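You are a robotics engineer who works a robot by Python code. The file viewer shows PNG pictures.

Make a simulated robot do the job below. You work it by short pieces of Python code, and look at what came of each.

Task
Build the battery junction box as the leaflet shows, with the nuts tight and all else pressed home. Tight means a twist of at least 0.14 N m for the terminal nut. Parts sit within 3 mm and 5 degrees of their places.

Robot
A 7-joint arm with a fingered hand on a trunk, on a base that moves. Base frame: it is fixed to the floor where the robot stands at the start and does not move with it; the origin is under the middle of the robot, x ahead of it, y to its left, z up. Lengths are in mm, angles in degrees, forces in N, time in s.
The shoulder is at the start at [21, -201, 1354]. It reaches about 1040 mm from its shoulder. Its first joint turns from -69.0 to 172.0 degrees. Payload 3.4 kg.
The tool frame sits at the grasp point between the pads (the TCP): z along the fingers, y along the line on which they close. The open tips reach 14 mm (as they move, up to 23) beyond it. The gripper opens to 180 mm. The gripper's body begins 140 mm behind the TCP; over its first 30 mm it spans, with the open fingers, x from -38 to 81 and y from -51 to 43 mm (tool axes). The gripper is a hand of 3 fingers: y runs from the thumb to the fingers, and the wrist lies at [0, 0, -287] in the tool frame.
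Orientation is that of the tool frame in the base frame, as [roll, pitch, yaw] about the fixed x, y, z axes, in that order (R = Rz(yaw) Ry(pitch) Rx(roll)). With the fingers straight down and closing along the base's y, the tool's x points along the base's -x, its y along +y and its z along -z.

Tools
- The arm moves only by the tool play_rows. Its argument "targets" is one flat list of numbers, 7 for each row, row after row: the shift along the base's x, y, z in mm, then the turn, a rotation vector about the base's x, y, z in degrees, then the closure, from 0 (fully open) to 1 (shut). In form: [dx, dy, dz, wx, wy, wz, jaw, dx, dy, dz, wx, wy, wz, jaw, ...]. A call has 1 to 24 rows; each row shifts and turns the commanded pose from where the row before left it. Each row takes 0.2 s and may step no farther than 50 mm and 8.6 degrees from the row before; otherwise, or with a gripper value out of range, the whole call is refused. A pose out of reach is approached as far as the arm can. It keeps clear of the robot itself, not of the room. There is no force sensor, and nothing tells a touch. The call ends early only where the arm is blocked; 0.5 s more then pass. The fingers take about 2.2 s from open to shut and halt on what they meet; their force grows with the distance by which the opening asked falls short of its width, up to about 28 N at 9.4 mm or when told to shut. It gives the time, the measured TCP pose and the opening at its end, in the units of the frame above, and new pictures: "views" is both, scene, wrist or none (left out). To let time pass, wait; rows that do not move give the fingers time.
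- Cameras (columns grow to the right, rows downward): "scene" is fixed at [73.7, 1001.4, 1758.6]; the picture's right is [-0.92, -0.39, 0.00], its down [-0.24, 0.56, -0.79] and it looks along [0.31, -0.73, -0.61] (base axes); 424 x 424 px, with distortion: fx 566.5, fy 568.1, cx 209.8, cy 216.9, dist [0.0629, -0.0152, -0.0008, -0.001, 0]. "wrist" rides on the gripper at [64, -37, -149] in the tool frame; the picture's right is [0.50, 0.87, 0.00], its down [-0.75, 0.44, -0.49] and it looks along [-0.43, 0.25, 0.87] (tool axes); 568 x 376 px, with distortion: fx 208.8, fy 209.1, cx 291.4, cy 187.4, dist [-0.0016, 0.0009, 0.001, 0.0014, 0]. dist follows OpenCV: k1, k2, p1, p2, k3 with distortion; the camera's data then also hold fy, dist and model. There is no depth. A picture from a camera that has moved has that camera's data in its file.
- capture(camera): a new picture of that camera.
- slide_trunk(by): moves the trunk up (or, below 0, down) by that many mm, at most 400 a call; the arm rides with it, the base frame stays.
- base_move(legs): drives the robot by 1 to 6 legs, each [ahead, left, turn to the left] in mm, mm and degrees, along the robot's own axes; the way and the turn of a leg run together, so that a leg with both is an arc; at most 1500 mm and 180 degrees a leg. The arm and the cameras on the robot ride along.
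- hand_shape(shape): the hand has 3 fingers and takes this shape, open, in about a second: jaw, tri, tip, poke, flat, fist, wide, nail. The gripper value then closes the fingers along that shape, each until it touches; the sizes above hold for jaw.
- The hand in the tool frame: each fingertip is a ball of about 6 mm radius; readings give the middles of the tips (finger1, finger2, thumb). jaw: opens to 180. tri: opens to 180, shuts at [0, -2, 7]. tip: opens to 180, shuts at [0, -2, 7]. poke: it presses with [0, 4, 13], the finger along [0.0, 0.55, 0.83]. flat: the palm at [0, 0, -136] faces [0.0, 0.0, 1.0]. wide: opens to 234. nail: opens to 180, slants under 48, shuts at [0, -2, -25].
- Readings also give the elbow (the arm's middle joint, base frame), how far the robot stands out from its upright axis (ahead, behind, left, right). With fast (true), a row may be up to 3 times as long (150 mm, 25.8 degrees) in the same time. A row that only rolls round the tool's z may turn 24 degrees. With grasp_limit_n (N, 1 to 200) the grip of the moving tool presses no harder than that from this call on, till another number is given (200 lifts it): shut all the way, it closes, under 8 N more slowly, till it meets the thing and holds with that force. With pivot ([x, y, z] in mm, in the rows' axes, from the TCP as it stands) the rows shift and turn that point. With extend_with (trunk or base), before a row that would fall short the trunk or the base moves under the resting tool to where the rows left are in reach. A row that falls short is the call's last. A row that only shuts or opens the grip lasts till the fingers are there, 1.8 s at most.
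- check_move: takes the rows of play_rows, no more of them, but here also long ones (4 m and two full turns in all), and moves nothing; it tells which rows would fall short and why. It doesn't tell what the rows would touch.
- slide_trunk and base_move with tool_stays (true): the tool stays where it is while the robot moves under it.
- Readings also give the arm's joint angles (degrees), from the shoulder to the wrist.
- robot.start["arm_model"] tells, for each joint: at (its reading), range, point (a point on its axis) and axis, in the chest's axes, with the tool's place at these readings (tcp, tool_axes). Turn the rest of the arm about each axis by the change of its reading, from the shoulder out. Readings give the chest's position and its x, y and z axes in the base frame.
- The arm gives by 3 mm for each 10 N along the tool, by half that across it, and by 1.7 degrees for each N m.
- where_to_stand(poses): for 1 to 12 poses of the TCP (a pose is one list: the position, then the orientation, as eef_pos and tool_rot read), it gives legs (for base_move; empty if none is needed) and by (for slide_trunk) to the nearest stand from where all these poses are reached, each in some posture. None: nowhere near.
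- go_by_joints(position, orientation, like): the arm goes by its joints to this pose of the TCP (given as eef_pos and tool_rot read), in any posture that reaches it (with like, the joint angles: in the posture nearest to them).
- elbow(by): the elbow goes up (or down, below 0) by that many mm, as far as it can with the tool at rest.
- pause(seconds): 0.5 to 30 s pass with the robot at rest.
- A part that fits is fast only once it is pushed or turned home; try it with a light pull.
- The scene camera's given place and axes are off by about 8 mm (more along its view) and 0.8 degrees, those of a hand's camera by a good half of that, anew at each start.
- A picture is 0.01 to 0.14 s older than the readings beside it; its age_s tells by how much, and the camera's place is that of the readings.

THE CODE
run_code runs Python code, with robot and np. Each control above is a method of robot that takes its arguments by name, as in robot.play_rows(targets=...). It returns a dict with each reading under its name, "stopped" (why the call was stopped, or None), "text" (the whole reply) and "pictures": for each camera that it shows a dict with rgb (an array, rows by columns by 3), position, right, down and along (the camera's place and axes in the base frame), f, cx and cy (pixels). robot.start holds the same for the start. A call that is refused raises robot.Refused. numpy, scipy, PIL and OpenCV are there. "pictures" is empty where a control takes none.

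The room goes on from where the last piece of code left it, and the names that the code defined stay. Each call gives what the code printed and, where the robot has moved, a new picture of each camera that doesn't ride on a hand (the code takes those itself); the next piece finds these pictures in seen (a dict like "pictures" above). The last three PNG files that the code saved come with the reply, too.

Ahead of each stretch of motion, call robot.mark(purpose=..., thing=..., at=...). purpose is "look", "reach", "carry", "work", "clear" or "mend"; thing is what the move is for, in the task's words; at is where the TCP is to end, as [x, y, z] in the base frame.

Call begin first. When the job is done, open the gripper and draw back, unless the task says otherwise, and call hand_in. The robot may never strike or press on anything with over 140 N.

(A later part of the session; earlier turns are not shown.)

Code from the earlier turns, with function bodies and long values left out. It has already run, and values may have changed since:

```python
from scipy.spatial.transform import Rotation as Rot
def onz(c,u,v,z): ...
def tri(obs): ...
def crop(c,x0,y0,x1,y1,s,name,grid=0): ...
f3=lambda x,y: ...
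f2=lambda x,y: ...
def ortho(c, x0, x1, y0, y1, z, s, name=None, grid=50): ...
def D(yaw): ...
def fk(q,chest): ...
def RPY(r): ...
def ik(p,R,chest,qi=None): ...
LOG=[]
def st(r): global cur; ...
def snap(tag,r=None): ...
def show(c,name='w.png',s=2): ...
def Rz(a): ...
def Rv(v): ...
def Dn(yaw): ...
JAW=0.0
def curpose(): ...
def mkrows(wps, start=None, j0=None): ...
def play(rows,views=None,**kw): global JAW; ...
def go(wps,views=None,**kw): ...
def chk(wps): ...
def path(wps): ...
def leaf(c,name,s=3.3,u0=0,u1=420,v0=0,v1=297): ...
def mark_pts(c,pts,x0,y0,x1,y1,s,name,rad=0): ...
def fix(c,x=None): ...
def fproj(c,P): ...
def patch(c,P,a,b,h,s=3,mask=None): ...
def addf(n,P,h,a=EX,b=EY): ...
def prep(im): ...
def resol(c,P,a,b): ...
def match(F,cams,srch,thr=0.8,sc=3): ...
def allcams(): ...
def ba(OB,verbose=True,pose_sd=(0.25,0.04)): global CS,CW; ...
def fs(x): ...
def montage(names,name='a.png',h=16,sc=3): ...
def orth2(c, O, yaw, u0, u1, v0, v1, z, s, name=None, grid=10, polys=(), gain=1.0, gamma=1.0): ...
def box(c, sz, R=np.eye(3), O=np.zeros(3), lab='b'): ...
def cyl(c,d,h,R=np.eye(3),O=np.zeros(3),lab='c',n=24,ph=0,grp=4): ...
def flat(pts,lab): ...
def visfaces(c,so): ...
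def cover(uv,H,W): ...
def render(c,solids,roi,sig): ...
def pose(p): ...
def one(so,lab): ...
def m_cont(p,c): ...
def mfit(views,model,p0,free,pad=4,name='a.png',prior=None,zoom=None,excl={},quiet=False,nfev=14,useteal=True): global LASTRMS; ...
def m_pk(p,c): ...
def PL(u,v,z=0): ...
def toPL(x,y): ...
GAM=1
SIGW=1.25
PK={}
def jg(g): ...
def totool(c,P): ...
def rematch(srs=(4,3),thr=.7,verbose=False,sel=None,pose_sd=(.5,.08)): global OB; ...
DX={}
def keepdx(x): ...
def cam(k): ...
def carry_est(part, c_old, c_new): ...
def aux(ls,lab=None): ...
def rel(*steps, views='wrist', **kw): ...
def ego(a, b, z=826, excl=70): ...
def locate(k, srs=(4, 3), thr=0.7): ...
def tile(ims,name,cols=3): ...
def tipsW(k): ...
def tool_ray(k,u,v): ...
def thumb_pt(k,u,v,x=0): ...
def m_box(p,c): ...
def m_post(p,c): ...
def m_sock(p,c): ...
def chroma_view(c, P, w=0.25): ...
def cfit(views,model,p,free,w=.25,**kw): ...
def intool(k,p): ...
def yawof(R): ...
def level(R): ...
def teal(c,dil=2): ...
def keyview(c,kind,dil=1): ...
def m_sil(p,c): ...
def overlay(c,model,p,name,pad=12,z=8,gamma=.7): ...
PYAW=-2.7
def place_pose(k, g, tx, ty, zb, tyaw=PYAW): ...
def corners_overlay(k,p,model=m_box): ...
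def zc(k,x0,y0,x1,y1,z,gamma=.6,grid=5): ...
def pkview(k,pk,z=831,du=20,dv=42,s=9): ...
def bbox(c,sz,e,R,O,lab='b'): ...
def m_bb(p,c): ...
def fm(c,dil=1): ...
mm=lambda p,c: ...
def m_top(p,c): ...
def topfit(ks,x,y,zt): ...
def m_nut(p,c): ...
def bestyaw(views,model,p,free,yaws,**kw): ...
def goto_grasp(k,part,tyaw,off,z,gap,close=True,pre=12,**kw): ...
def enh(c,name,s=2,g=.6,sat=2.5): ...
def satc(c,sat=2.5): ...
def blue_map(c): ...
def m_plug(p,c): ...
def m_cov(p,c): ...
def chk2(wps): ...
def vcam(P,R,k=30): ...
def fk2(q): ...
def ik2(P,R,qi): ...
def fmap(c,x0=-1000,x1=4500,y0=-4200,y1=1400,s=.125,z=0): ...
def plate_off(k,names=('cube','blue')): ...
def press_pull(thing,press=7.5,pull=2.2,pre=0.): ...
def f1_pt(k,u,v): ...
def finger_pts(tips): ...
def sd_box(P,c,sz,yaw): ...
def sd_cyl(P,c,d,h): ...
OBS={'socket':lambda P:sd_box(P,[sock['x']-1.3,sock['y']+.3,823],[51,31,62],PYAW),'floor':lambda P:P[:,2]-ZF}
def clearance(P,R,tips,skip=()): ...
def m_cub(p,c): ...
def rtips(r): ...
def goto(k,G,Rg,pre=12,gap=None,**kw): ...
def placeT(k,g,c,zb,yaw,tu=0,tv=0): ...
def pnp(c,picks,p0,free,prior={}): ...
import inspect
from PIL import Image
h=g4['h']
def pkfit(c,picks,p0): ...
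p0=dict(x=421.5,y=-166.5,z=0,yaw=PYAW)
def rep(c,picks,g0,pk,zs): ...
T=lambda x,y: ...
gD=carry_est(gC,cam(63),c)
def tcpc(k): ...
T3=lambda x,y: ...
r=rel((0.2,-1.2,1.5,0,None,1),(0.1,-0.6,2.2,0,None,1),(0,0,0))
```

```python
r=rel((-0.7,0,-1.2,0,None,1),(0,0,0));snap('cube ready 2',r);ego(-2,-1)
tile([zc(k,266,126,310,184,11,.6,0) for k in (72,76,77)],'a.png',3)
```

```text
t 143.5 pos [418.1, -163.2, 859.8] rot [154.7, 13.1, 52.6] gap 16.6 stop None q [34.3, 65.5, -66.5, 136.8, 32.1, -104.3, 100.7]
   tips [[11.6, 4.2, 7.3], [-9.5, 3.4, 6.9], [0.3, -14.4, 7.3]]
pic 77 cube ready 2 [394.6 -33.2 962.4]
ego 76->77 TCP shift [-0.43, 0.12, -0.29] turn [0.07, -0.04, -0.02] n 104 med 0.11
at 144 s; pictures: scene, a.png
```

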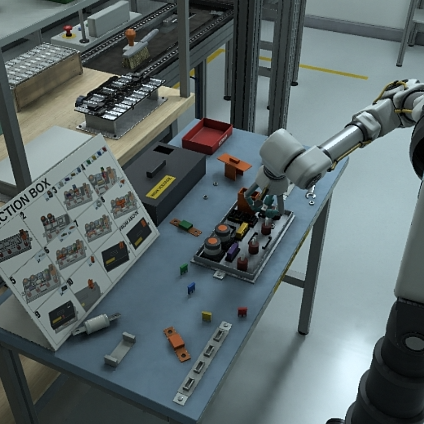

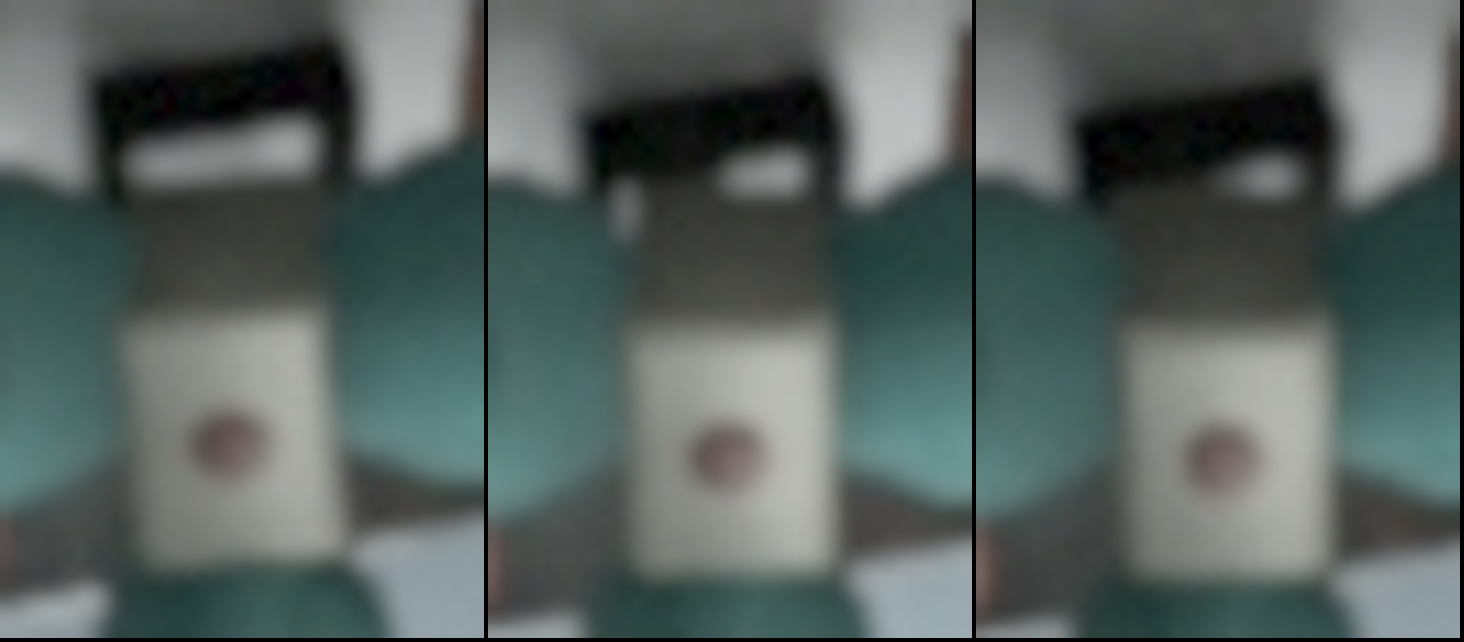

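```python
r=rel((0,0,0.5,0,jg(17),2),(0,0,0,0,jg(25),2),(0,0,0),(0,0,0));snap('cube released 2',r);ego(-2,-1)
tile([zc(k,262,122,314,190,12,.6,0) for k in (77,78)],'a.png',3)
```

```text
t 145.4 pos [418.3, -162.8, 858.6] rot [154.8, 13.0, 52.6] gap 23.2 stop None q [34.3, 65.5, -66.5, 136.8, 32.2, -104.3, 100.7]
   tips [[15.2, 5.8, 6.1], [-13.7, 7.0, 6.0], [-0.3, -16.9, 7.0]]
pic 78 cube released 2 [394.1 -33.3 962. ]
ego 77->78 TCP shift [-0.6, -0.03, -0.52] turn [0.0, 0.12, -0.01] n 110 med 0.11
at 145 s; pictures: scene, a.png
```

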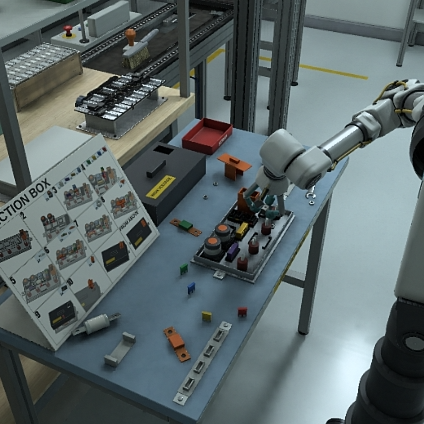

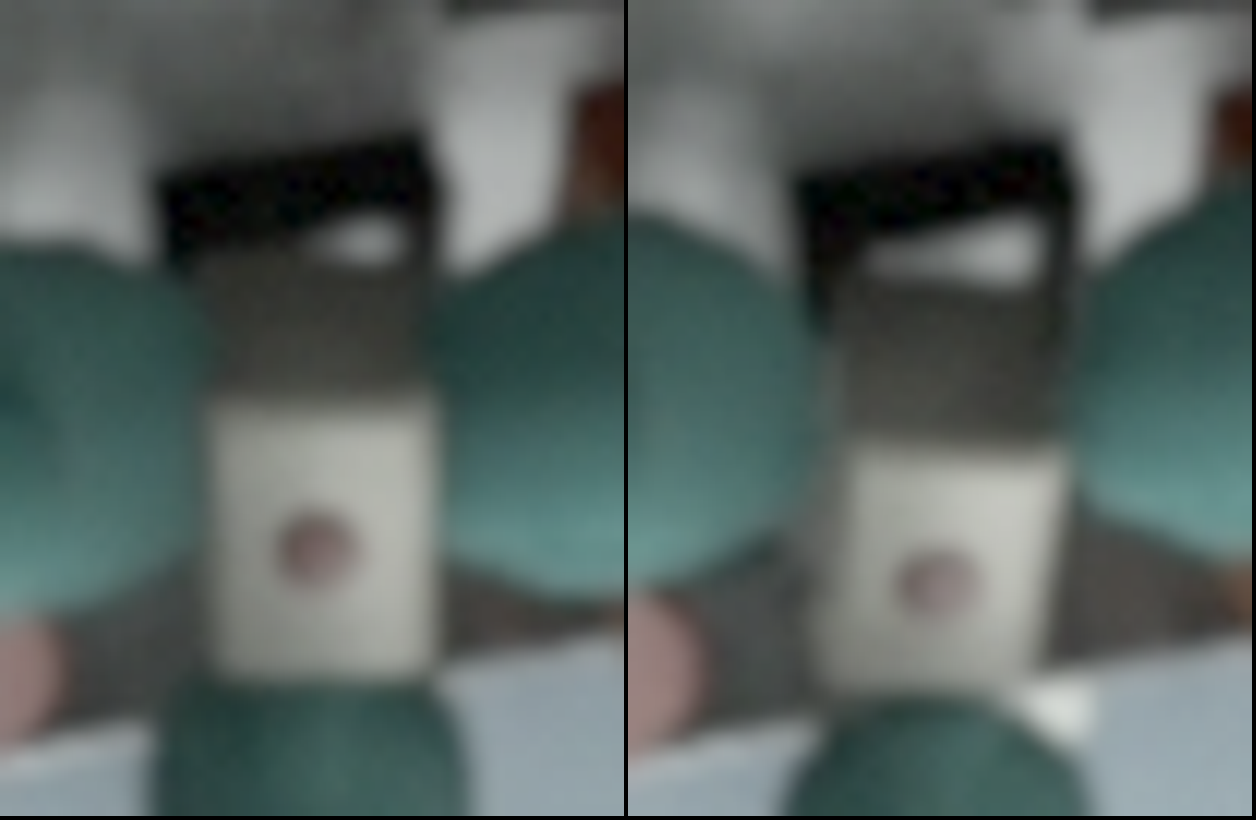

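```python
locate(78);zc(78,268,128,308,188,16,.55,2).save('a.png')
ims=[]
for k in (21,22,25,27,51):
    uv=fproj(cam(k),np.array([[421.5,-166.5,830.]]))[0];x,y=uv.round().astype(int);ims.append(zc(k,max(x-22,0),max(y-22,0),x+22,min(y+22,376),10,.5,0));print(k,uv,cam(k)['position'].round())
tile(ims,'b.png',3)
```

```text
no features
21 [376.5  54.5] [ 475. -129. 1010.]
22 [377.6  50. ] [ 472. -129. 1002.]
25 [390.5  41.1] [ 469. -150.  990.]
27 [389.6  34.2] [ 466. -140.  985.]
51 [291.4 153.8] [403. -64. 991.]
at 145 s; pictures: a.png, b.png
```

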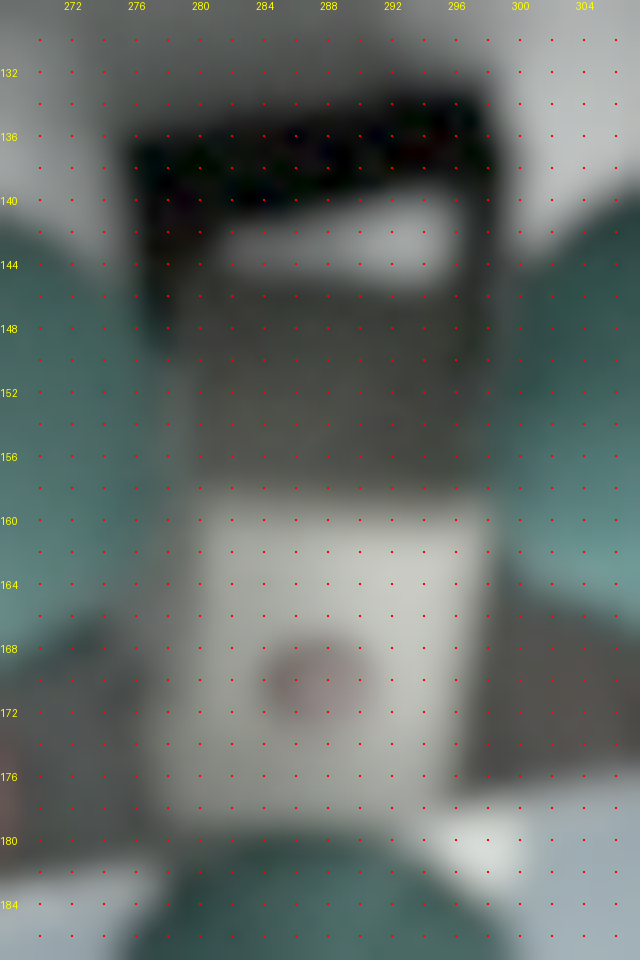

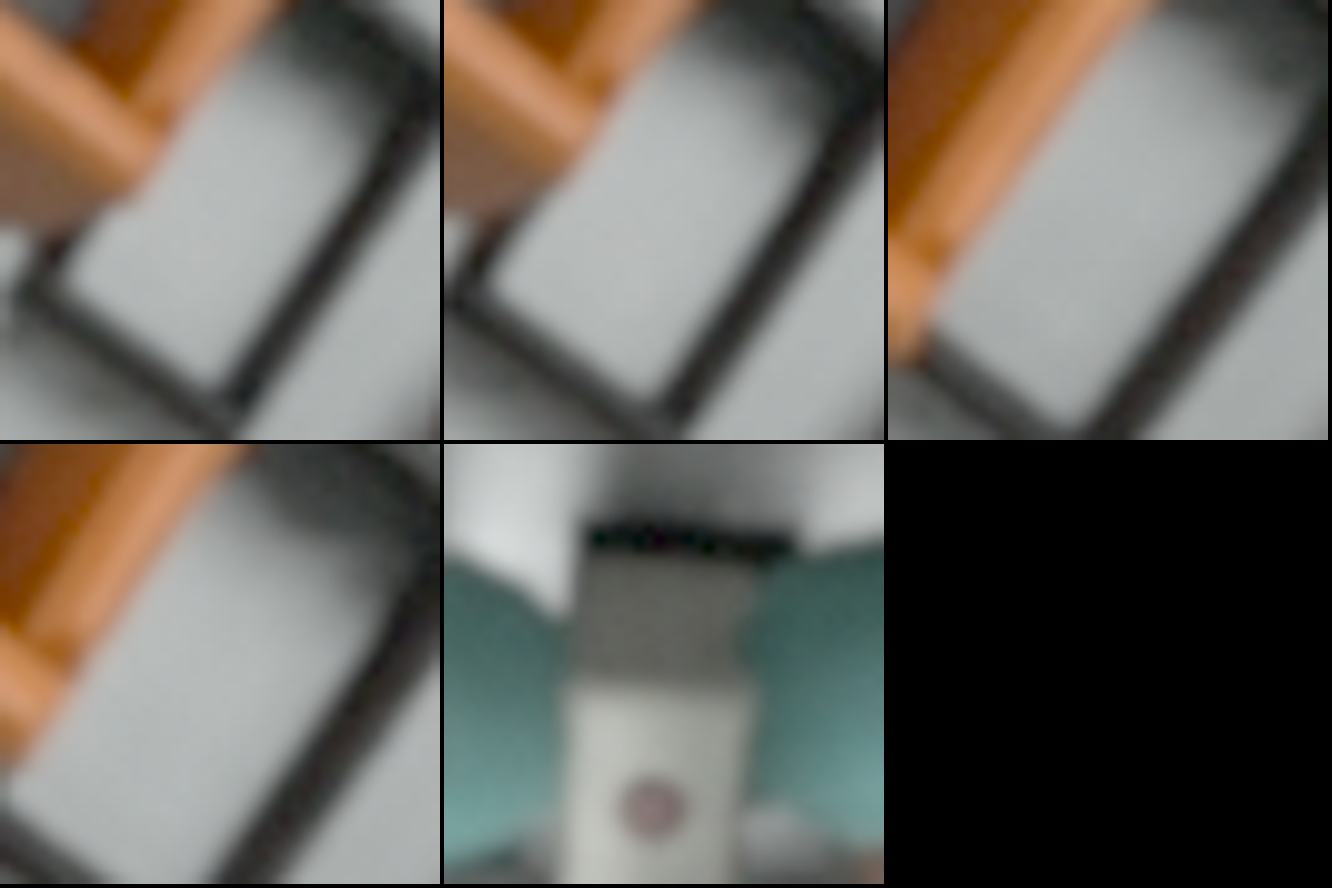

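```python
DX[78]=DX.get(71,np.zeros(6))*0+[0,-1.2,0,.07,-.03,.03];c=cam(78)
pkG=pkfit(c,[((-10.0,13.1,825.3),(275.2,135.8)),((10.0,13.1,825.3),(298.0,132.7))],p0)
print(fproj(c,np.array([(-7.7,10.7,832.8),(7.7,10.7,832.8),(-10,13.1,832.8),(10,13.1,832.8),(-7.7,-10.7,832.8),(7.7,-10.7,832.8)])@Rz(PYAW).T+[pkG['x'],pkG['y'],0]).round(1).tolist())
picksG=[((-7,10,h),(280.4,158.7)),((7,10,h),(298.1,159.3)),((7,-10,h),(295.3,178.8)),((-7,-10,h),(277.6,178.9)),((-7,10,0),(279.5,144.3)),((7,10,0),(295.8,145.3)),((0,0,h),(287.2,170.0))]
P,R=tcpc(78);tips=np.array(LOG[78]['tips']);print(P,clearance(P,R,tips))
rep(c,picksG,gD,pkG,(828,830,832,834,836))
```

```text
{'x': 422.99, 'y': -168.18} res [-0.2  0.3  0.3 -0.2]
[[279.8, 143.9], [297.9, 141.0], [276.9, 142.1], [300.8, 138.3], [280.2, 161.9], [296.7, 159.0]]
[ 417.3 -162.2  858.7] [('socket', np.float64(2.4310993309795252)), ('post4', np.float64(3.6619437058775928)), ('stud4', np.float64(12.161943705877594))]
{'x': 421.87, 'y': -175.94, 'z': 828.0, 'yaw': -9.78, 'rx': -11.35, 'ry': -12.61} res [-0.1  0.  -0.3  0.4 -0.6  0.4  0.8 -0.5  0.1  0.  -0.3  0.1  0.6 -0.6]
[[12.2, 16.6, 26.0], [1.4, -9.8, 30.5], [-14.7, 11.4, 24.0]] corners [[-6.1, 2.6, 824.5], [7.5, 1.2, 827.6], [4.6, -18.2, 831.5], [-9.0, -16.8, 828.4]]
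{'x': 421.45, 'y': -173.91, 'z': 830.0, 'yaw': -9.8, 'rx': -11.84, 'ry': -12.73} res [-0.3 -0.1 -0.2  0.3 -0.5  0.7  0.7 -0.1 -0.  -0.2 -0.2 -0.1  0.6 -0.5]
[[12.5, 14.9, 23.7], [1.7, -11.6, 27.9], [-14.4, 9.7, 21.7]] corners [[-6.6, 4.6, 826.4], [7.0, 3.2, 829.5], [4.1, -16.2, 833.6], [-9.5, -14.8, 830.5]]
{'x': 421.04, 'y': -171.89, 'z': 832.0, 'yaw': -9.82, 'rx': -12.37, 'ry': -12.85} res [-0.4 -0.3  0.   0.2 -0.4  1.1  0.5  0.2 -0.1 -0.3 -0.1 -0.2  0.6 -0.4]
[[12.8, 13.3, 21.3], [2.0, -13.3, 25.3], [-14.1, 8.1, 19.3]] corners [[-7.1, 6.5, 828.3], [6.5, 5.2, 831.4], [3.6, -14.1, 835.7], [-10.0, -12.8, 832.6]]
{'x': 420.63, 'y': -169.88, 'z': 833.99, 'yaw': -9.83, 'rx': -12.92, 'ry': -12.98} res [-0.6 -0.5  0.2  0.  -0.2  1.4  0.3  0.5 -0.3 -0.5  0.1 -0.3  0.6 -0.3]
[[13.1, 11.7, 18.9], [2.3, -14.9, 22.7], [-13.8, 6.5, 17.0]] corners [[-7.6, 8.5, 830.2], [6.0, 7.2, 833.3], [3.1, -12.1, 837.8], [-10.5, -10.8, 834.7]]
{'x': 420.23, 'y': -167.89, 'z': 835.99, 'yaw': -9.85, 'rx': -13.5, 'ry': -13.11} res [-0.8 -0.7  0.4 -0.1 -0.1  1.8  0.2  0.8 -0.4 -0.6  0.3 -0.5  0.6 -0.2]
[[13.4, 10.1, 16.5], [2.6, -16.5, 20.0], [-13.6, 5.0, 14.6]] corners [[-8.1, 10.4, 832.1], [5.5, 9.1, 835.2], [2.5, -10.1, 839.9], [-11.0, -8.8, 836.7]]
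at 145 s; pictures: none, as the robot has not moved
```

```python
gG=pnp(c,picksG,gD,['x','y','z','yaw','rx','ry'],prior={'z':(832.2,.05)});RpG,OG=pose(gG)
def grip_pose(Rp,O,a,b,dy,pv,pz,r=12.7):
    # hand leaning a toward +v and b toward -u relative to the part; pinch midpoint at (0,pv,pz) of the part
    Rg=Rp@Rv([-a,0,0])@Rv([0,-b,0])@Dn(60+dy);tp=rtips(r);tp[:,2]=6.4;m=(tp[0]+tp[2])/2
    return O+Rp@[0,pv,pz]-Rg@m,Rg,tp
print('now rel',Rot.from_matrix(RpG.T@R@Dn(60).T).as_rotvec(degrees=True).round(1))
PG=np.array([pkG['x'],pkG['y']+.5,0])
Rf=Rz(PYAW)@Rv([-10,-10,0]);Of=PG+[.3,-.3,829]
for a in (12,20,28):
  for b in (-4,0,5):
    for pz in (16,18.5):
        G,Rg,tp=grip_pose(RpG,OG,a,b,3,6,pz);G2,Rg2,_=grip_pose(Rf,Of,a,b,0,6,pz)
        f=lambda G,Rg,t:[round(float(v),1) for n,v in sorted([x for x in clearance(G,Rg,t,skip=[n for n in OBS if n not in('post4','socket')])])]
        print(a,b,pz,'move',(G-P).round(1),'grasp p4/sock',f(G,Rg,tp),f(G,Rg,rtips(16)),'final',f(G2,Rg2,tp),'f2',((G+Rg@tp[1]-OG)@RpG).round(1))
```

```text
{'x': 421.0, 'y': -171.69, 'z': 832.2, 'yaw': -9.82, 'rx': -12.42, 'ry': -12.86} res [-0.5 -0.3  0.   0.2 -0.4  1.1  0.5  0.2 -0.2 -0.3 -0.  -0.2  0.6 -0.4]
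now rel [-10.2  -3.6   6. ]
12 -4 16 move [ 0.4 -2.7 -4.2] grasp p4/sock [4.5, -1.9] [3.6, -3.8] final [6.6, -1.3] f2 [  1.  -12.6  19.9]
12 -4 18.5 move [-0.  -2.1 -1.8] grasp p4/sock [4.5, -1.2] [3.8, -3.0] final [6.6, -0.7] f2 [  1.  -12.6  22.4]
12 0 16 move [-0.  -2.6 -4.2] grasp p4/sock [4.0, -0.2] [3.2, -2.2] final [6.1, 0.0] f2 [  1.  -12.6  20. ]
12 0 18.5 move [-0.5 -2.  -1.8] grasp p4/sock [4.0, 0.5] [3.3, -1.6] final [6.1, 0.6] f2 [  1.  -12.6  22.5]
12 5 16 move [-0.5 -2.5 -4.3] grasp p4/sock [3.5, 1.8] [2.6, -0.5] final [5.4, 1.7] f2 [  1.  -12.6  20. ]
12 5 18.5 move [-1.  -1.9 -2. ] grasp p4/sock [3.5, 2.5] [2.7, 0.1] final [5.4, 2.2] f2 [  1.  -12.6  22.5]
20 -4 16 move [ 0.5 -1.5 -3.8] grasp p4/sock [5.1, -1.6] [4.3, -3.7] final [7.2, -0.7] f2 [  1.  -11.9  22.4]
20 -4 18.5 move [ 0.1 -0.9 -1.4] grasp p4/sock [5.2, -0.9] [4.4, -3.0] final [7.2, -0.1] f2 [  1.  -11.9  24.9]
20 0 16 move [ 0.1 -1.4 -3.9] grasp p4/sock [4.6, 0.0] [3.6, -2.3] final [6.6, 0.4] f2 [  1.  -11.9  22.5]
20 0 18.5 move [-0.4 -0.8 -1.5] grasp p4/sock [4.6, 0.8] [3.8, -1.5] final [6.6, 1.0] f2 [  1.  -11.9  25. ]
20 5 16 move [-0.4 -1.3 -4. ] grasp p4/sock [3.9, 1.9] [2.9, -0.5] final [6.0, 1.9] f2 [  1.  -11.8  22.6]
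20 5 18.5 move [-0.9 -0.7 -1.6] grasp p4/sock [4.0, 2.5] [3.0, 0.1] final [6.0, 2.5] f2 [  1.  -11.8  25.1]
28 -4 16 move [ 0.7 -0.3 -3.6] grasp p4/sock [5.7, -1.3] [4.5, -3.6] final [7.7, -0.4] f2 [  1.  -10.8  24.9]
28 -4 18.5 move [ 0.2  0.4 -1.3] grasp p4/sock [5.8, -0.7] [4.4, -2.8] final [7.7, 0.2] f2 [  1.  -10.8  27.4]
28 0 16 move [ 0.2 -0.2 -3.7] grasp p4/sock [5.1, 0.0] [4.1, -2.1] final [7.1, 0.7] f2 [  1.  -10.8  24.9]
28 0 18.5 move [-0.2  0.4 -1.3] grasp p4/sock [5.1, 0.7] [4.1, -1.6] final [7.1, 1.3] f2 [  1.  -10.8  27.4]
28 5 16 move [-0.3 -0.1 -3.8] grasp p4/sock [4.3, 1.9] [3.2, -0.7] final [6.4, 2.0] f2 [  1.  -10.8  25. ]
28 5 18.5 move [-0.7  0.5 -1.4] grasp p4/sock [4.4, 2.6] [3.3, -0.1] final [6.3, 2.6] f2 [  1.  -10.8  27.5]
at 145 s; pictures: none, as the robot has not moved
```

```python
OFF=np.array([pkG['x'],pkG['y'],0])-[421.7,-166.6,0]
f=lambda G,Rg,t:[round(float(v),1) for n,v in sorted([x for x in clearance(G-OFF,Rg,t,skip=[n for n in OBS if n not in('post4','socket')])])]
print('now',f(P,R,tips),f(P,R,rtips(16.3)))
for a,b,dy,pv,pz in ((24,2,2,6.5,18.5),(24,4,2,6.5,18.5),(24,2,5,6.5,18.5),(20,3,3,6.5,19)):
    G,Rg,tp=grip_pose(RpG,OG,a,b,dy,pv,pz);G2,Rg2,_=grip_pose(Rz(PYAW)@Rv([-12,-12,0]),Of,a,b,0,pv,pz)
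    w=Rot.from_matrix(Rg@R.T).as_rotvec(degrees=True);w2=Rot.from_matrix(Rg2@Rg.T).as_rotvec(degrees=True)
    print(a,b,dy,(G-P).round(1),w.round(1),f(G,Rg,tp),f(G,Rg,rtips(16)),'final',(G2-G).round(1),w2.round(1),f(G2,Rg2,tp),'tips',((G+tp@Rg.T-OG)@RpG).round(1).tolist())
    print(robot.check_move(targets=[float(v) for v in list(G-P)+list(w)+[JAW]+list(G2-G)+list(w2)+[JAW]])['text'][:300])
print([j['range'] for j in robot.start['arm_model']['joints']] if 'joints' in robot.start['arm_model'] else robot.start['arm_model'])
```

```text
now [4.1, 4.2] [4.4, 2.1]
24 2 2 [-0.5  0.3 -1.6] [-12.4   1.9  -7.2] [5.3, 3.3] [4.4, 0.9] final [ 1.3  2.9 -3.1] [ 0.8 -0.4  5.5] [7.1, 4.8] tips [[11.0, 7.0, 18.7], [0.7, -10.9, 26.3], [-11.0, 6.0, 18.3]]
every row is in reach
fingertips at the last pose, as now bent (base frame): [[433.0, -156.0, 847.0], [416.0, -176.0, 858.0], [407.0, -157.0, 840.0]]
24 4 2 [-0.7  0.4 -1.6] [-12.8   0.2  -6.2] [5.0, 4.0] [4.3, 1.5] final [ 1.3  2.9 -3.1] [ 0.9 -0.4  5.5] [6.8, 5.3] tips [[11.0, 7.2, 19.0], [0.7, -10.9, 26.3], [-11.0, 5.8, 18.0]]
every row is in reach
fingertips at the last pose, as now bent (base frame): [[433.0, -155.0, 847.0], [416.0, -176.0, 858.0], [407.0, -158.0, 840.0]]
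24 2 5 [-0.2  0.3 -1.5] [-12.9   3.5  -4.6] [4.8, 3.7] [3.9, 1.3] final [ 0.9  2.9 -3.2] [ 1.3 -2.2  3.2] [7.1, 4.8] tips [[10.9, 7.5, 18.5], [1.7, -10.8, 26.3], [-10.9, 5.5, 18.5]]
every row is in reach
fingertips at the last pose, as now bent (base frame): [[433.0, -156.0, 847.0], [416.0, -176.0, 858.0], [407.0, -157.0, 840.0]]
20 3 3 [-0.7 -0.1 -1.2] [-8.9  1.1 -5. ] [4.7, 3.9] [4.1, 1.5] final [ 1.2  2.9 -3.1] [ 1.1 -0.9  4.6] [6.8, 5.1] tips [[11.0, 7.2, 19.3], [1.0, -11.4, 25.6], [-11.0, 5.8, 18.7]]
every row is in reach
fingertips at the last pose, as now bent (base frame): [[433.0, -155.0, 848.0], [416.0, -176.0, 857.0], [406.0, -157.0, 841.0]]
{'at': [66.73, 103.72, -58.33, 123.05, 98.99, -94.49, -68.87], 'range': [[-66.0, 170.0], [-23.0, 147.0], [-147.0, 147.0], [2.0, 144.0], [-164.0, 164.0], [-115.0, 115.0], [-172.0, 172.0]], 'point': [[18.7, -117.5, 1.3], [18.7, -192.4, 1.8], [-6.4, -304.5, 13.3], [-34.1, -572.4, 45.2], [82.6, -561.0, 59.5], [331.0, -535.7, 79.3], [331.3, -536.4, 24.3]], 'axis': [[0.0, -1.0, 0.0063], [-0.3942, -0.0058, -0.919], [-0.218, -0.9709, 0.0996], [-0.1332, 0.1307, 0.9824], [0.9293, 0.361, 0.078], [0.3611, -0.9324, 0.014], [0.0047, -0.0132, -0.9999]], 'slides': [False, False, False, False, False, False, False], 'tcp': [332.4, -539.5, -207.9], 'tool_axes': [[-1.0, -0.0006, -0.0047], [-0.0006, 0.9999, -0.0132], [0.0047, -0.0132, -0.9999]]}
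at 145 s; pictures: scene
```

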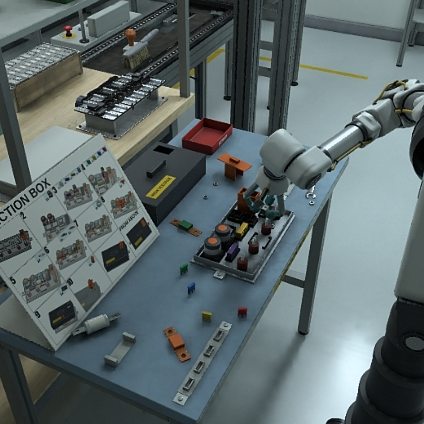

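```python
G,Rg,tp=grip_pose(RpG,OG,22,4,4,6.5,19);w=Rot.from_matrix(Rg@R.T).as_rotvec(degrees=True);d=G-P;print(d,w)
robot.mark(purpose='mend',thing='white cube',at=[float(v) for v in G])
r=rel((d[0],d[1],d[2],w,None,3),(0,0,0,0,jg(11),3),(0,0,0),(0,0,0),grasp_limit_n=7);snap('cube regripped 2',r);locate(-1)
zc(-1,266,120,314,186,15,.55,2).save('a.png')
```

```text
[-0.6  0.2 -1.1] [-11.3   1.   -4.1]
t 148.2 pos [416.5, -162.6, 858.2] rot [147.6, 22.3, 46.6] gap 11.3 stop None q [47.6, 58.4, -84.2, 132.6, 31.9, -116.0, 109.4]
   tips [[9.2, 3.7, 7.2], [-10.5, 5.6, 6.4], [-0.4, -11.9, 6.8]]
pic 79 cube regripped 2 [404.  -14.  932.4]
locate 79 [0.46, -1.77, -0.55, 0.18, -0.1, 0.06] nut2:0.2 nut1:0.4 pc1:1.4 pc3:0.3
at 148 s; pictures: scene, a.png
```

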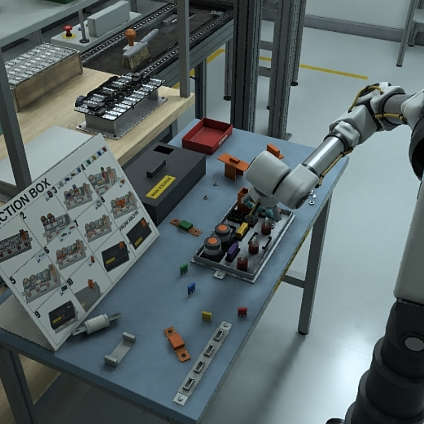

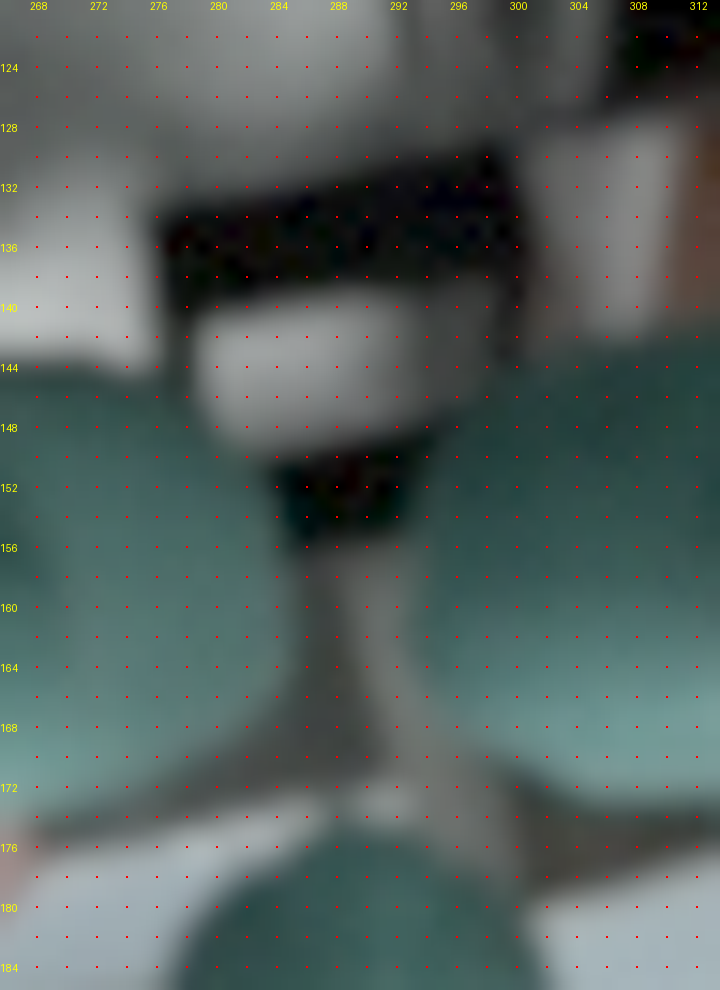

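```python
show(LOG[79],'w.png')
zc(79,240,130,360,230,9,.55,10).save('a.png')
zc(seen['scene'],200,130,340,270,7,.7,0).save('b.png')
```

```text
at 148 s; pictures: w.png, a.png, b.png
```

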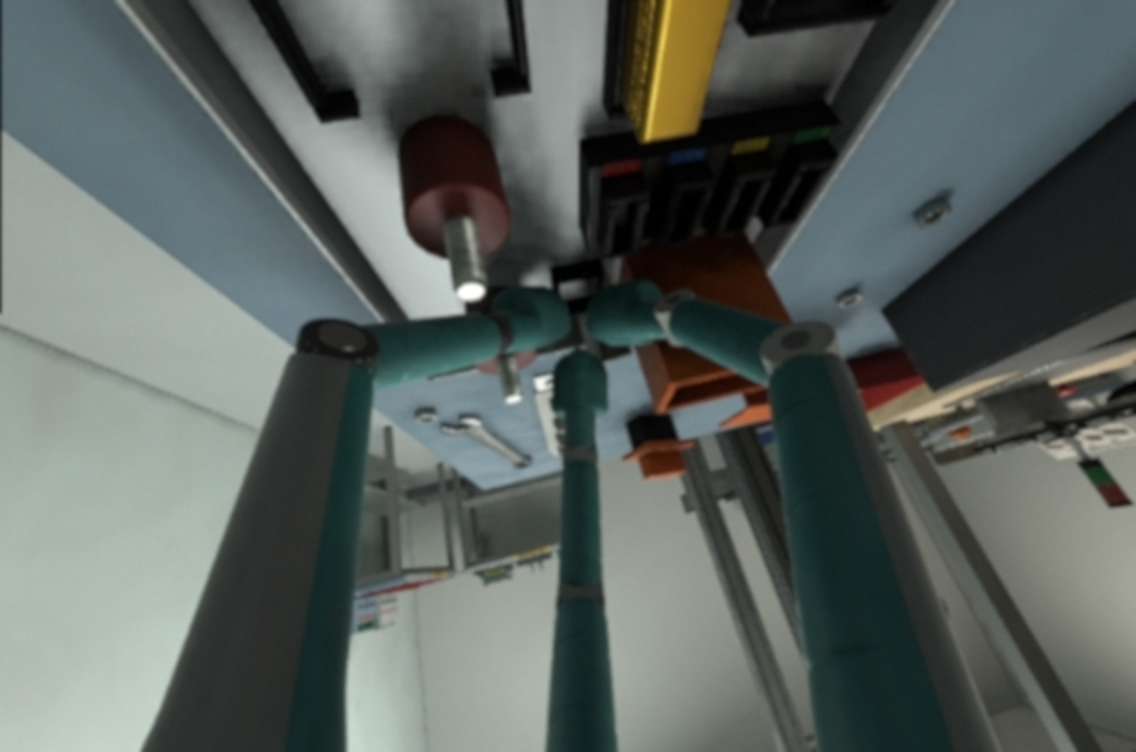

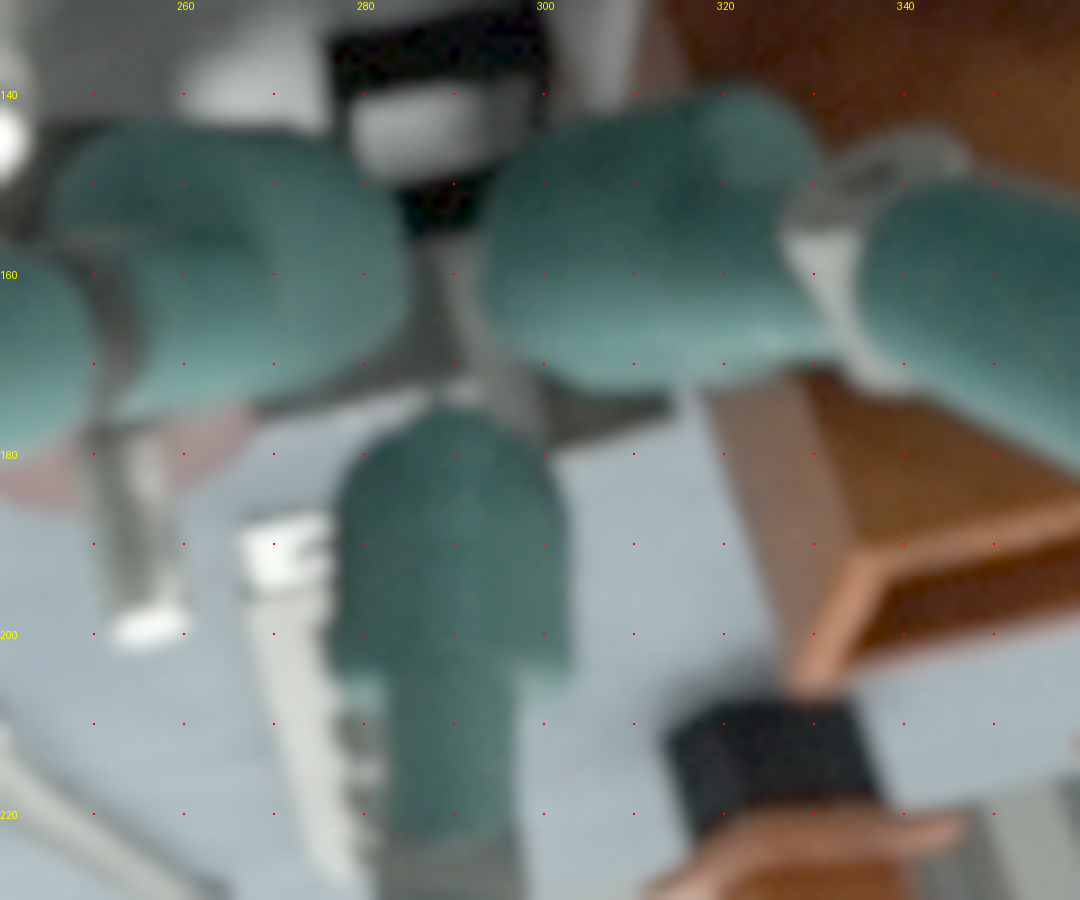

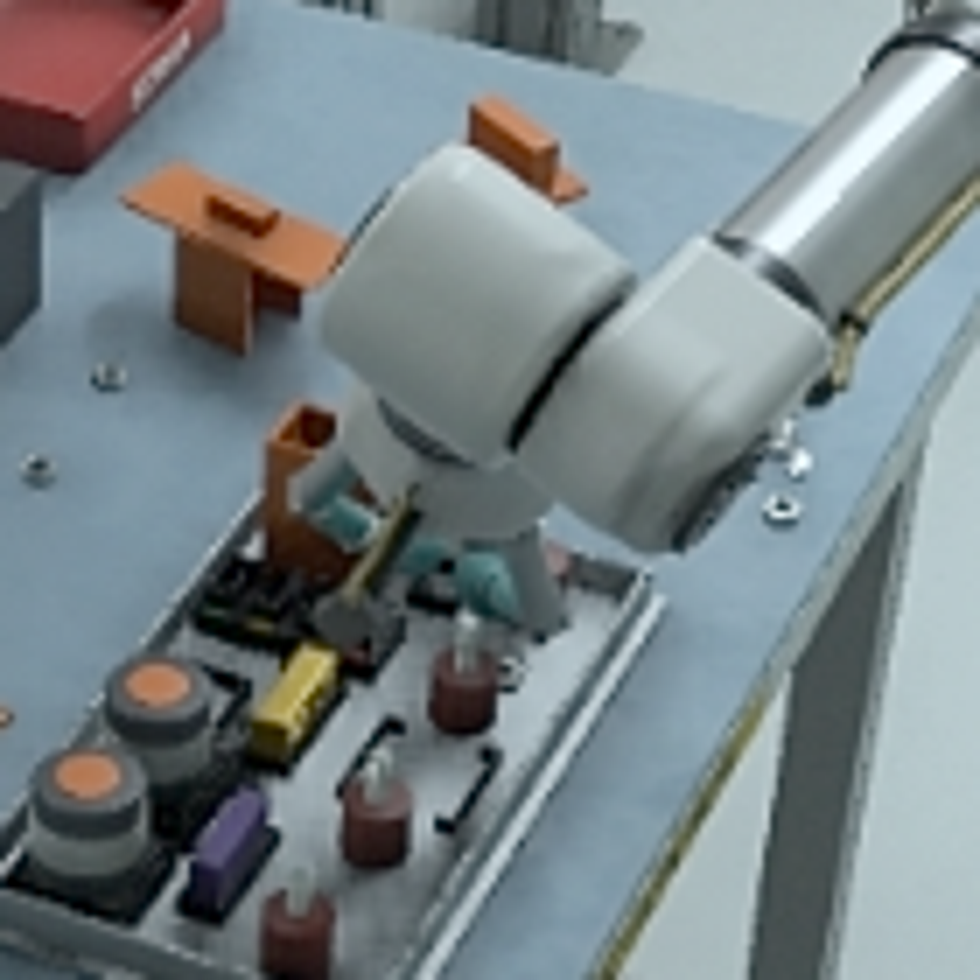

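```python
P,R=curpose()
robot.mark(purpose='mend',thing='white cube',at=[410.,-165.,915.])
r=go([(P-R[:,2]*22+[0,0,8],None,None),((408,-158,905),Rv([-12,-6,0])@Dn(58),jg(20)),((412,-175,920),Rv([-3,-3,0])@Dn(58),jg(60)),((412,-175,920),None,None)],views='wrist');snap('over the fallen cube',r);locate(-1)
show(LOG[-1],'w.png')
uv=fproj(cam(-1),np.array([[428,-188,840.]]))[0].round().astype(int);zc(-1,uv[0]-40,max(uv[1]-35,0),uv[0]+40,uv[1]+35,12,.55,5).save('a.png')
```

```text
t 150.2 pos [413.7, -176.0, 919.6] rot [176.0, 1.0, 57.7] gap 60.3 stop None q [67.2, 82.6, -79.7, 134.0, 74.2, -83.4, 84.9]
   tips [[31.2, 17.9, 6.7], [-31.1, 18.0, 7.1], [-0.4, -37.3, 6.7]]
pic 80 over the fallen cube [ 408.   -94.5 1065.4]
locate 80 [0.4, -0.44, 0.18, 0.07, -0.05, 0.08] tabR:0.4 nut2:0.3 nut1:0.9 pk6:0.5 pc1:0.4 pc3:0.3 pc9:0.2
at 150 s; pictures: scene, w.png, a.png
```

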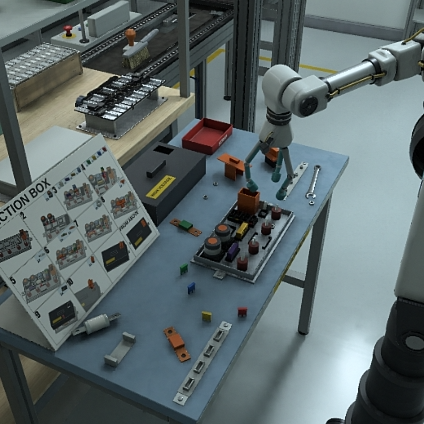

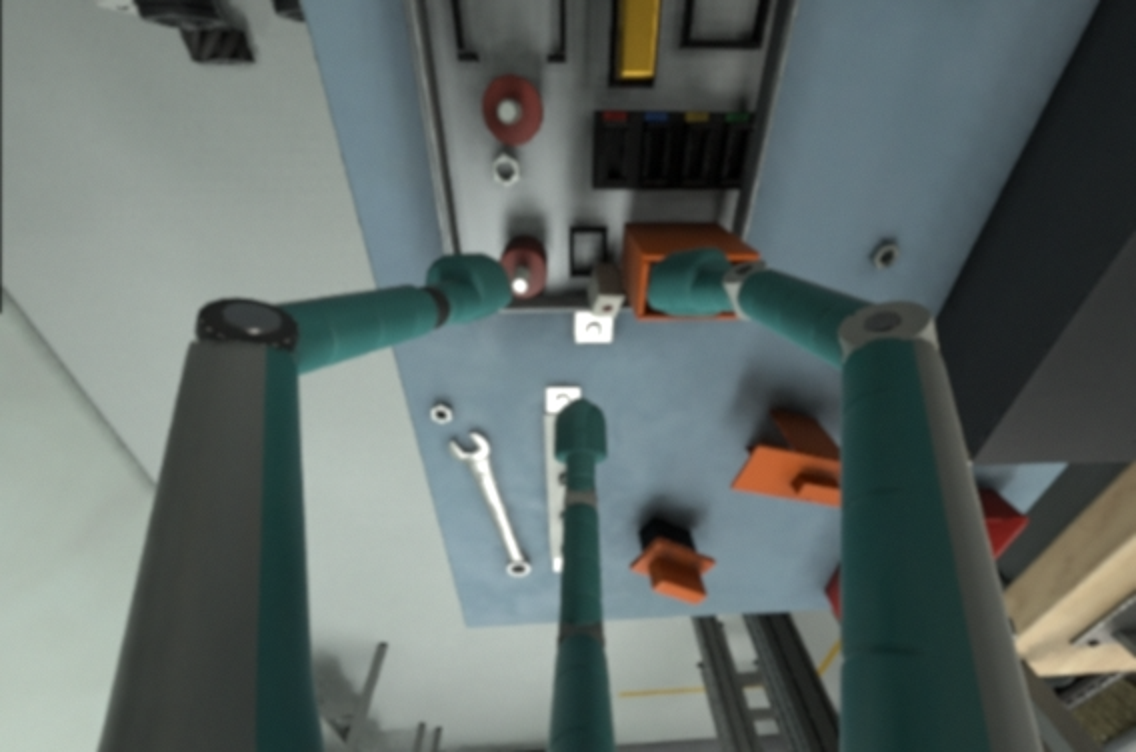

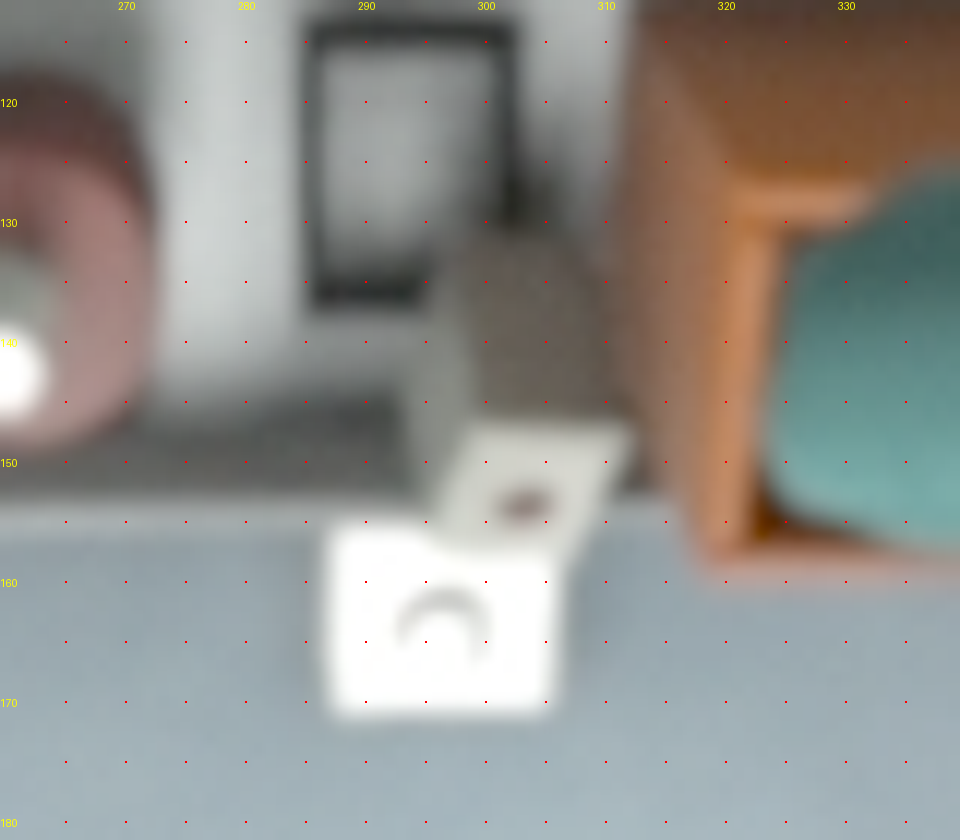

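```python
c=cam(80)
picksH=[((-7,10,h),(299.0,147.0)),((7,10,h),(312.0,147.2)),((7,-10,h),(306.8,159.3)),((-7,-10,h),(295.2,157.8)),((-7,10,0),(296.5,131.0)),((7,10,0),(307.2,130.6)),((-7,-10,0),(292.6,142.5)),((0,0,h),(303.2,153.7))]
g0=dict(gG,x=428,y=-180,z=835,rx=25,ry=5,yaw=-10)
for z0 in (828,832,836):
    gH=pnp(c,picksH,g0,['x','y','z','yaw','rx','ry'],prior={'z':(z0,.05)});Rp,O=pose(gH)
    print([(Rp@[a,b,cc]+O).round(1).tolist() for cc in (0,h) for a,b in ((-7,10),(7,10),(7,-10),(-7,-10))])
    if z0==832: ims=[overlay(cam(k),m_cub,gH,None,pad=12,z=12,gamma=.55) for k in (79,80)]
tile(ims,'a.png')
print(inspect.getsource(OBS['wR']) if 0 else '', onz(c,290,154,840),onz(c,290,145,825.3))
```

```text
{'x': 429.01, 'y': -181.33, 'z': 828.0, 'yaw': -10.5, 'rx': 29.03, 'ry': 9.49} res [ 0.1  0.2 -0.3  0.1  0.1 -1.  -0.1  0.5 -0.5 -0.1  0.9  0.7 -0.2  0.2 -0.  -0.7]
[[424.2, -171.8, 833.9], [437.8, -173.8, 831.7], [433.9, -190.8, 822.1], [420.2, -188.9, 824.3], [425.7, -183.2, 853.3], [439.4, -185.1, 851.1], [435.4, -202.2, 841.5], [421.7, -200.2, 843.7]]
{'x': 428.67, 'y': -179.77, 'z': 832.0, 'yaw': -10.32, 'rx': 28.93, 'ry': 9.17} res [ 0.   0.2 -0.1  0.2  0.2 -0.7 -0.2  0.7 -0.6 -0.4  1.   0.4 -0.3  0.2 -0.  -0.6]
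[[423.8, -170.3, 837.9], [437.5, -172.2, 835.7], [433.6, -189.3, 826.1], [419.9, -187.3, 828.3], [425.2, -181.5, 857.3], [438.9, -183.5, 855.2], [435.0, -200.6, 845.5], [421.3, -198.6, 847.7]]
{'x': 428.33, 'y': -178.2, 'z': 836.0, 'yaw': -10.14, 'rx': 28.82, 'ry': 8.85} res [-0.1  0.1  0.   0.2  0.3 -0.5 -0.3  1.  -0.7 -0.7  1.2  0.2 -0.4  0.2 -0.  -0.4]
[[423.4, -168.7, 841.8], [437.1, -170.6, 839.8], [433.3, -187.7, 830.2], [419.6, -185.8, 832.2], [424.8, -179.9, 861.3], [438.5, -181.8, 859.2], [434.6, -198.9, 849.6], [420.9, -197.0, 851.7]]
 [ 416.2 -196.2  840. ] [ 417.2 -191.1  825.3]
at 150 s; pictures: a.png
```

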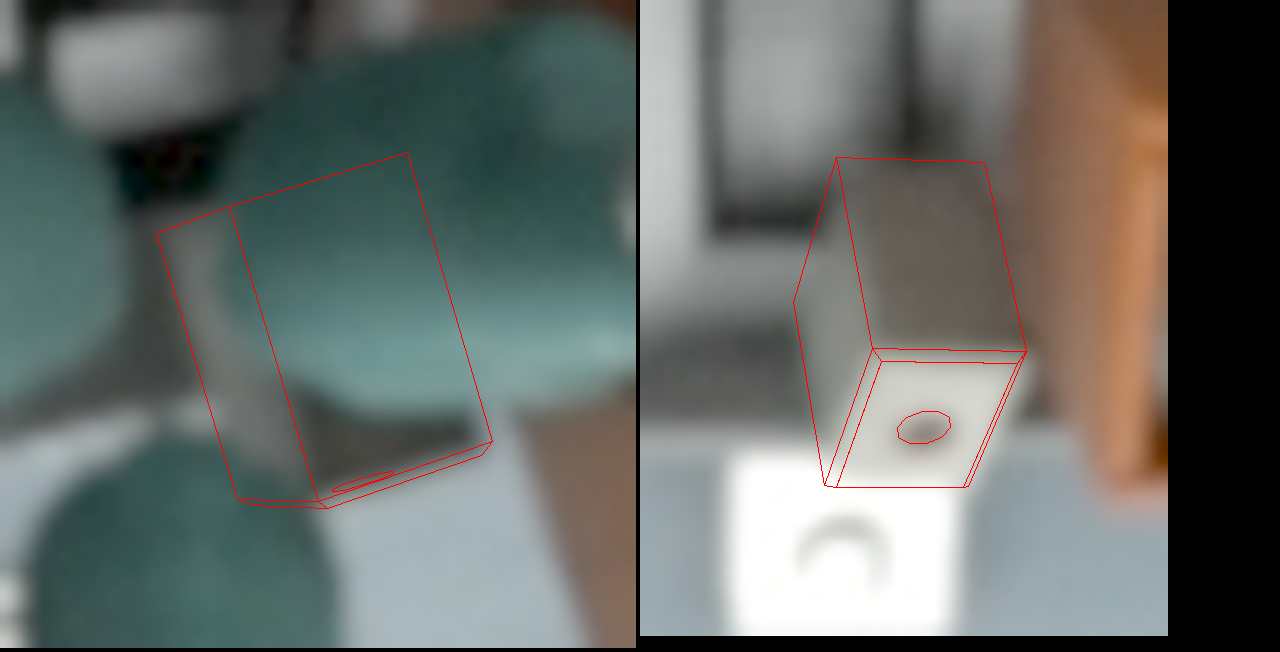

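```python
gH=pnp(c,picksH,g0,['x','y','z','yaw','rx','ry'],prior={'z':(831.5,.05)})
pk0=dict(PK['cube'],z=825.3,h=7.,t=2.,yaw=PYAW,x=421.7,y=-166.6)
ex80=[[(295,130),(299,124),(312,124),(312,160),(292,160),(292,140)]]
for k,ex in ((80,ex80),(79,[[(270,143),(281,149),(284,155),(300,153),(294,147),(310,140),(310,170),(270,170)]]),(72,[[(268,141),(310,139),(310,170),(268,170)]]),(63,[[(268,141),(310,139),(310,170),(268,170)]])):
    for fr in (['x','y','a','b','t','h'] if k==80 else ['x','y','a','t','h']+(['b'] if k==79 else []),):
        print(k,end=' ');q=mfit([cam(k)],m_pk,pk0,fr,name='p%d.png'%k,pad=3,excl={0:ex},useteal=False,prior={'h':(7,2),'t':(2,1)},nfev=25)
tile([Image.open('p%d.png'%k) for k in (80,79,72,63)],'a.png',1);print(SIGW,GAM)
```

```text
{'x': 428.71, 'y': -179.96, 'z': 831.5, 'yaw': -10.34, 'rx': 28.94, 'ry': 9.21} res [ 0.   0.2 -0.1  0.2  0.2 -0.8 -0.2  0.7 -0.6 -0.3  1.   0.5 -0.3  0.2 -0.  -0.6]
80 x=421.83(0.09) y=-166.25(0.19) a=15.13(0.26) b=21.34(0.26) t=2.14(0.16) h=8.40(1.10) rms 8.74
79 x=421.54(0.10) y=-165.21(0.32) a=16.38(0.32) t=1.94(0.19) h=7.62(0.32) b=23.61(0.71) rms 9.72
72 x=421.68(0.08) y=-165.68(0.30) a=16.69(0.37) t=1.41(0.22) h=8.60(0.41) rms 5.73
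63 x=420.99(0.07) y=-162.86(0.33) a=16.54(0.30) t=1.40(0.19) h=8.67(0.35) rms 5.85
1.25 1
at 150 s; pictures: p72.png, p63.png, a.png
```

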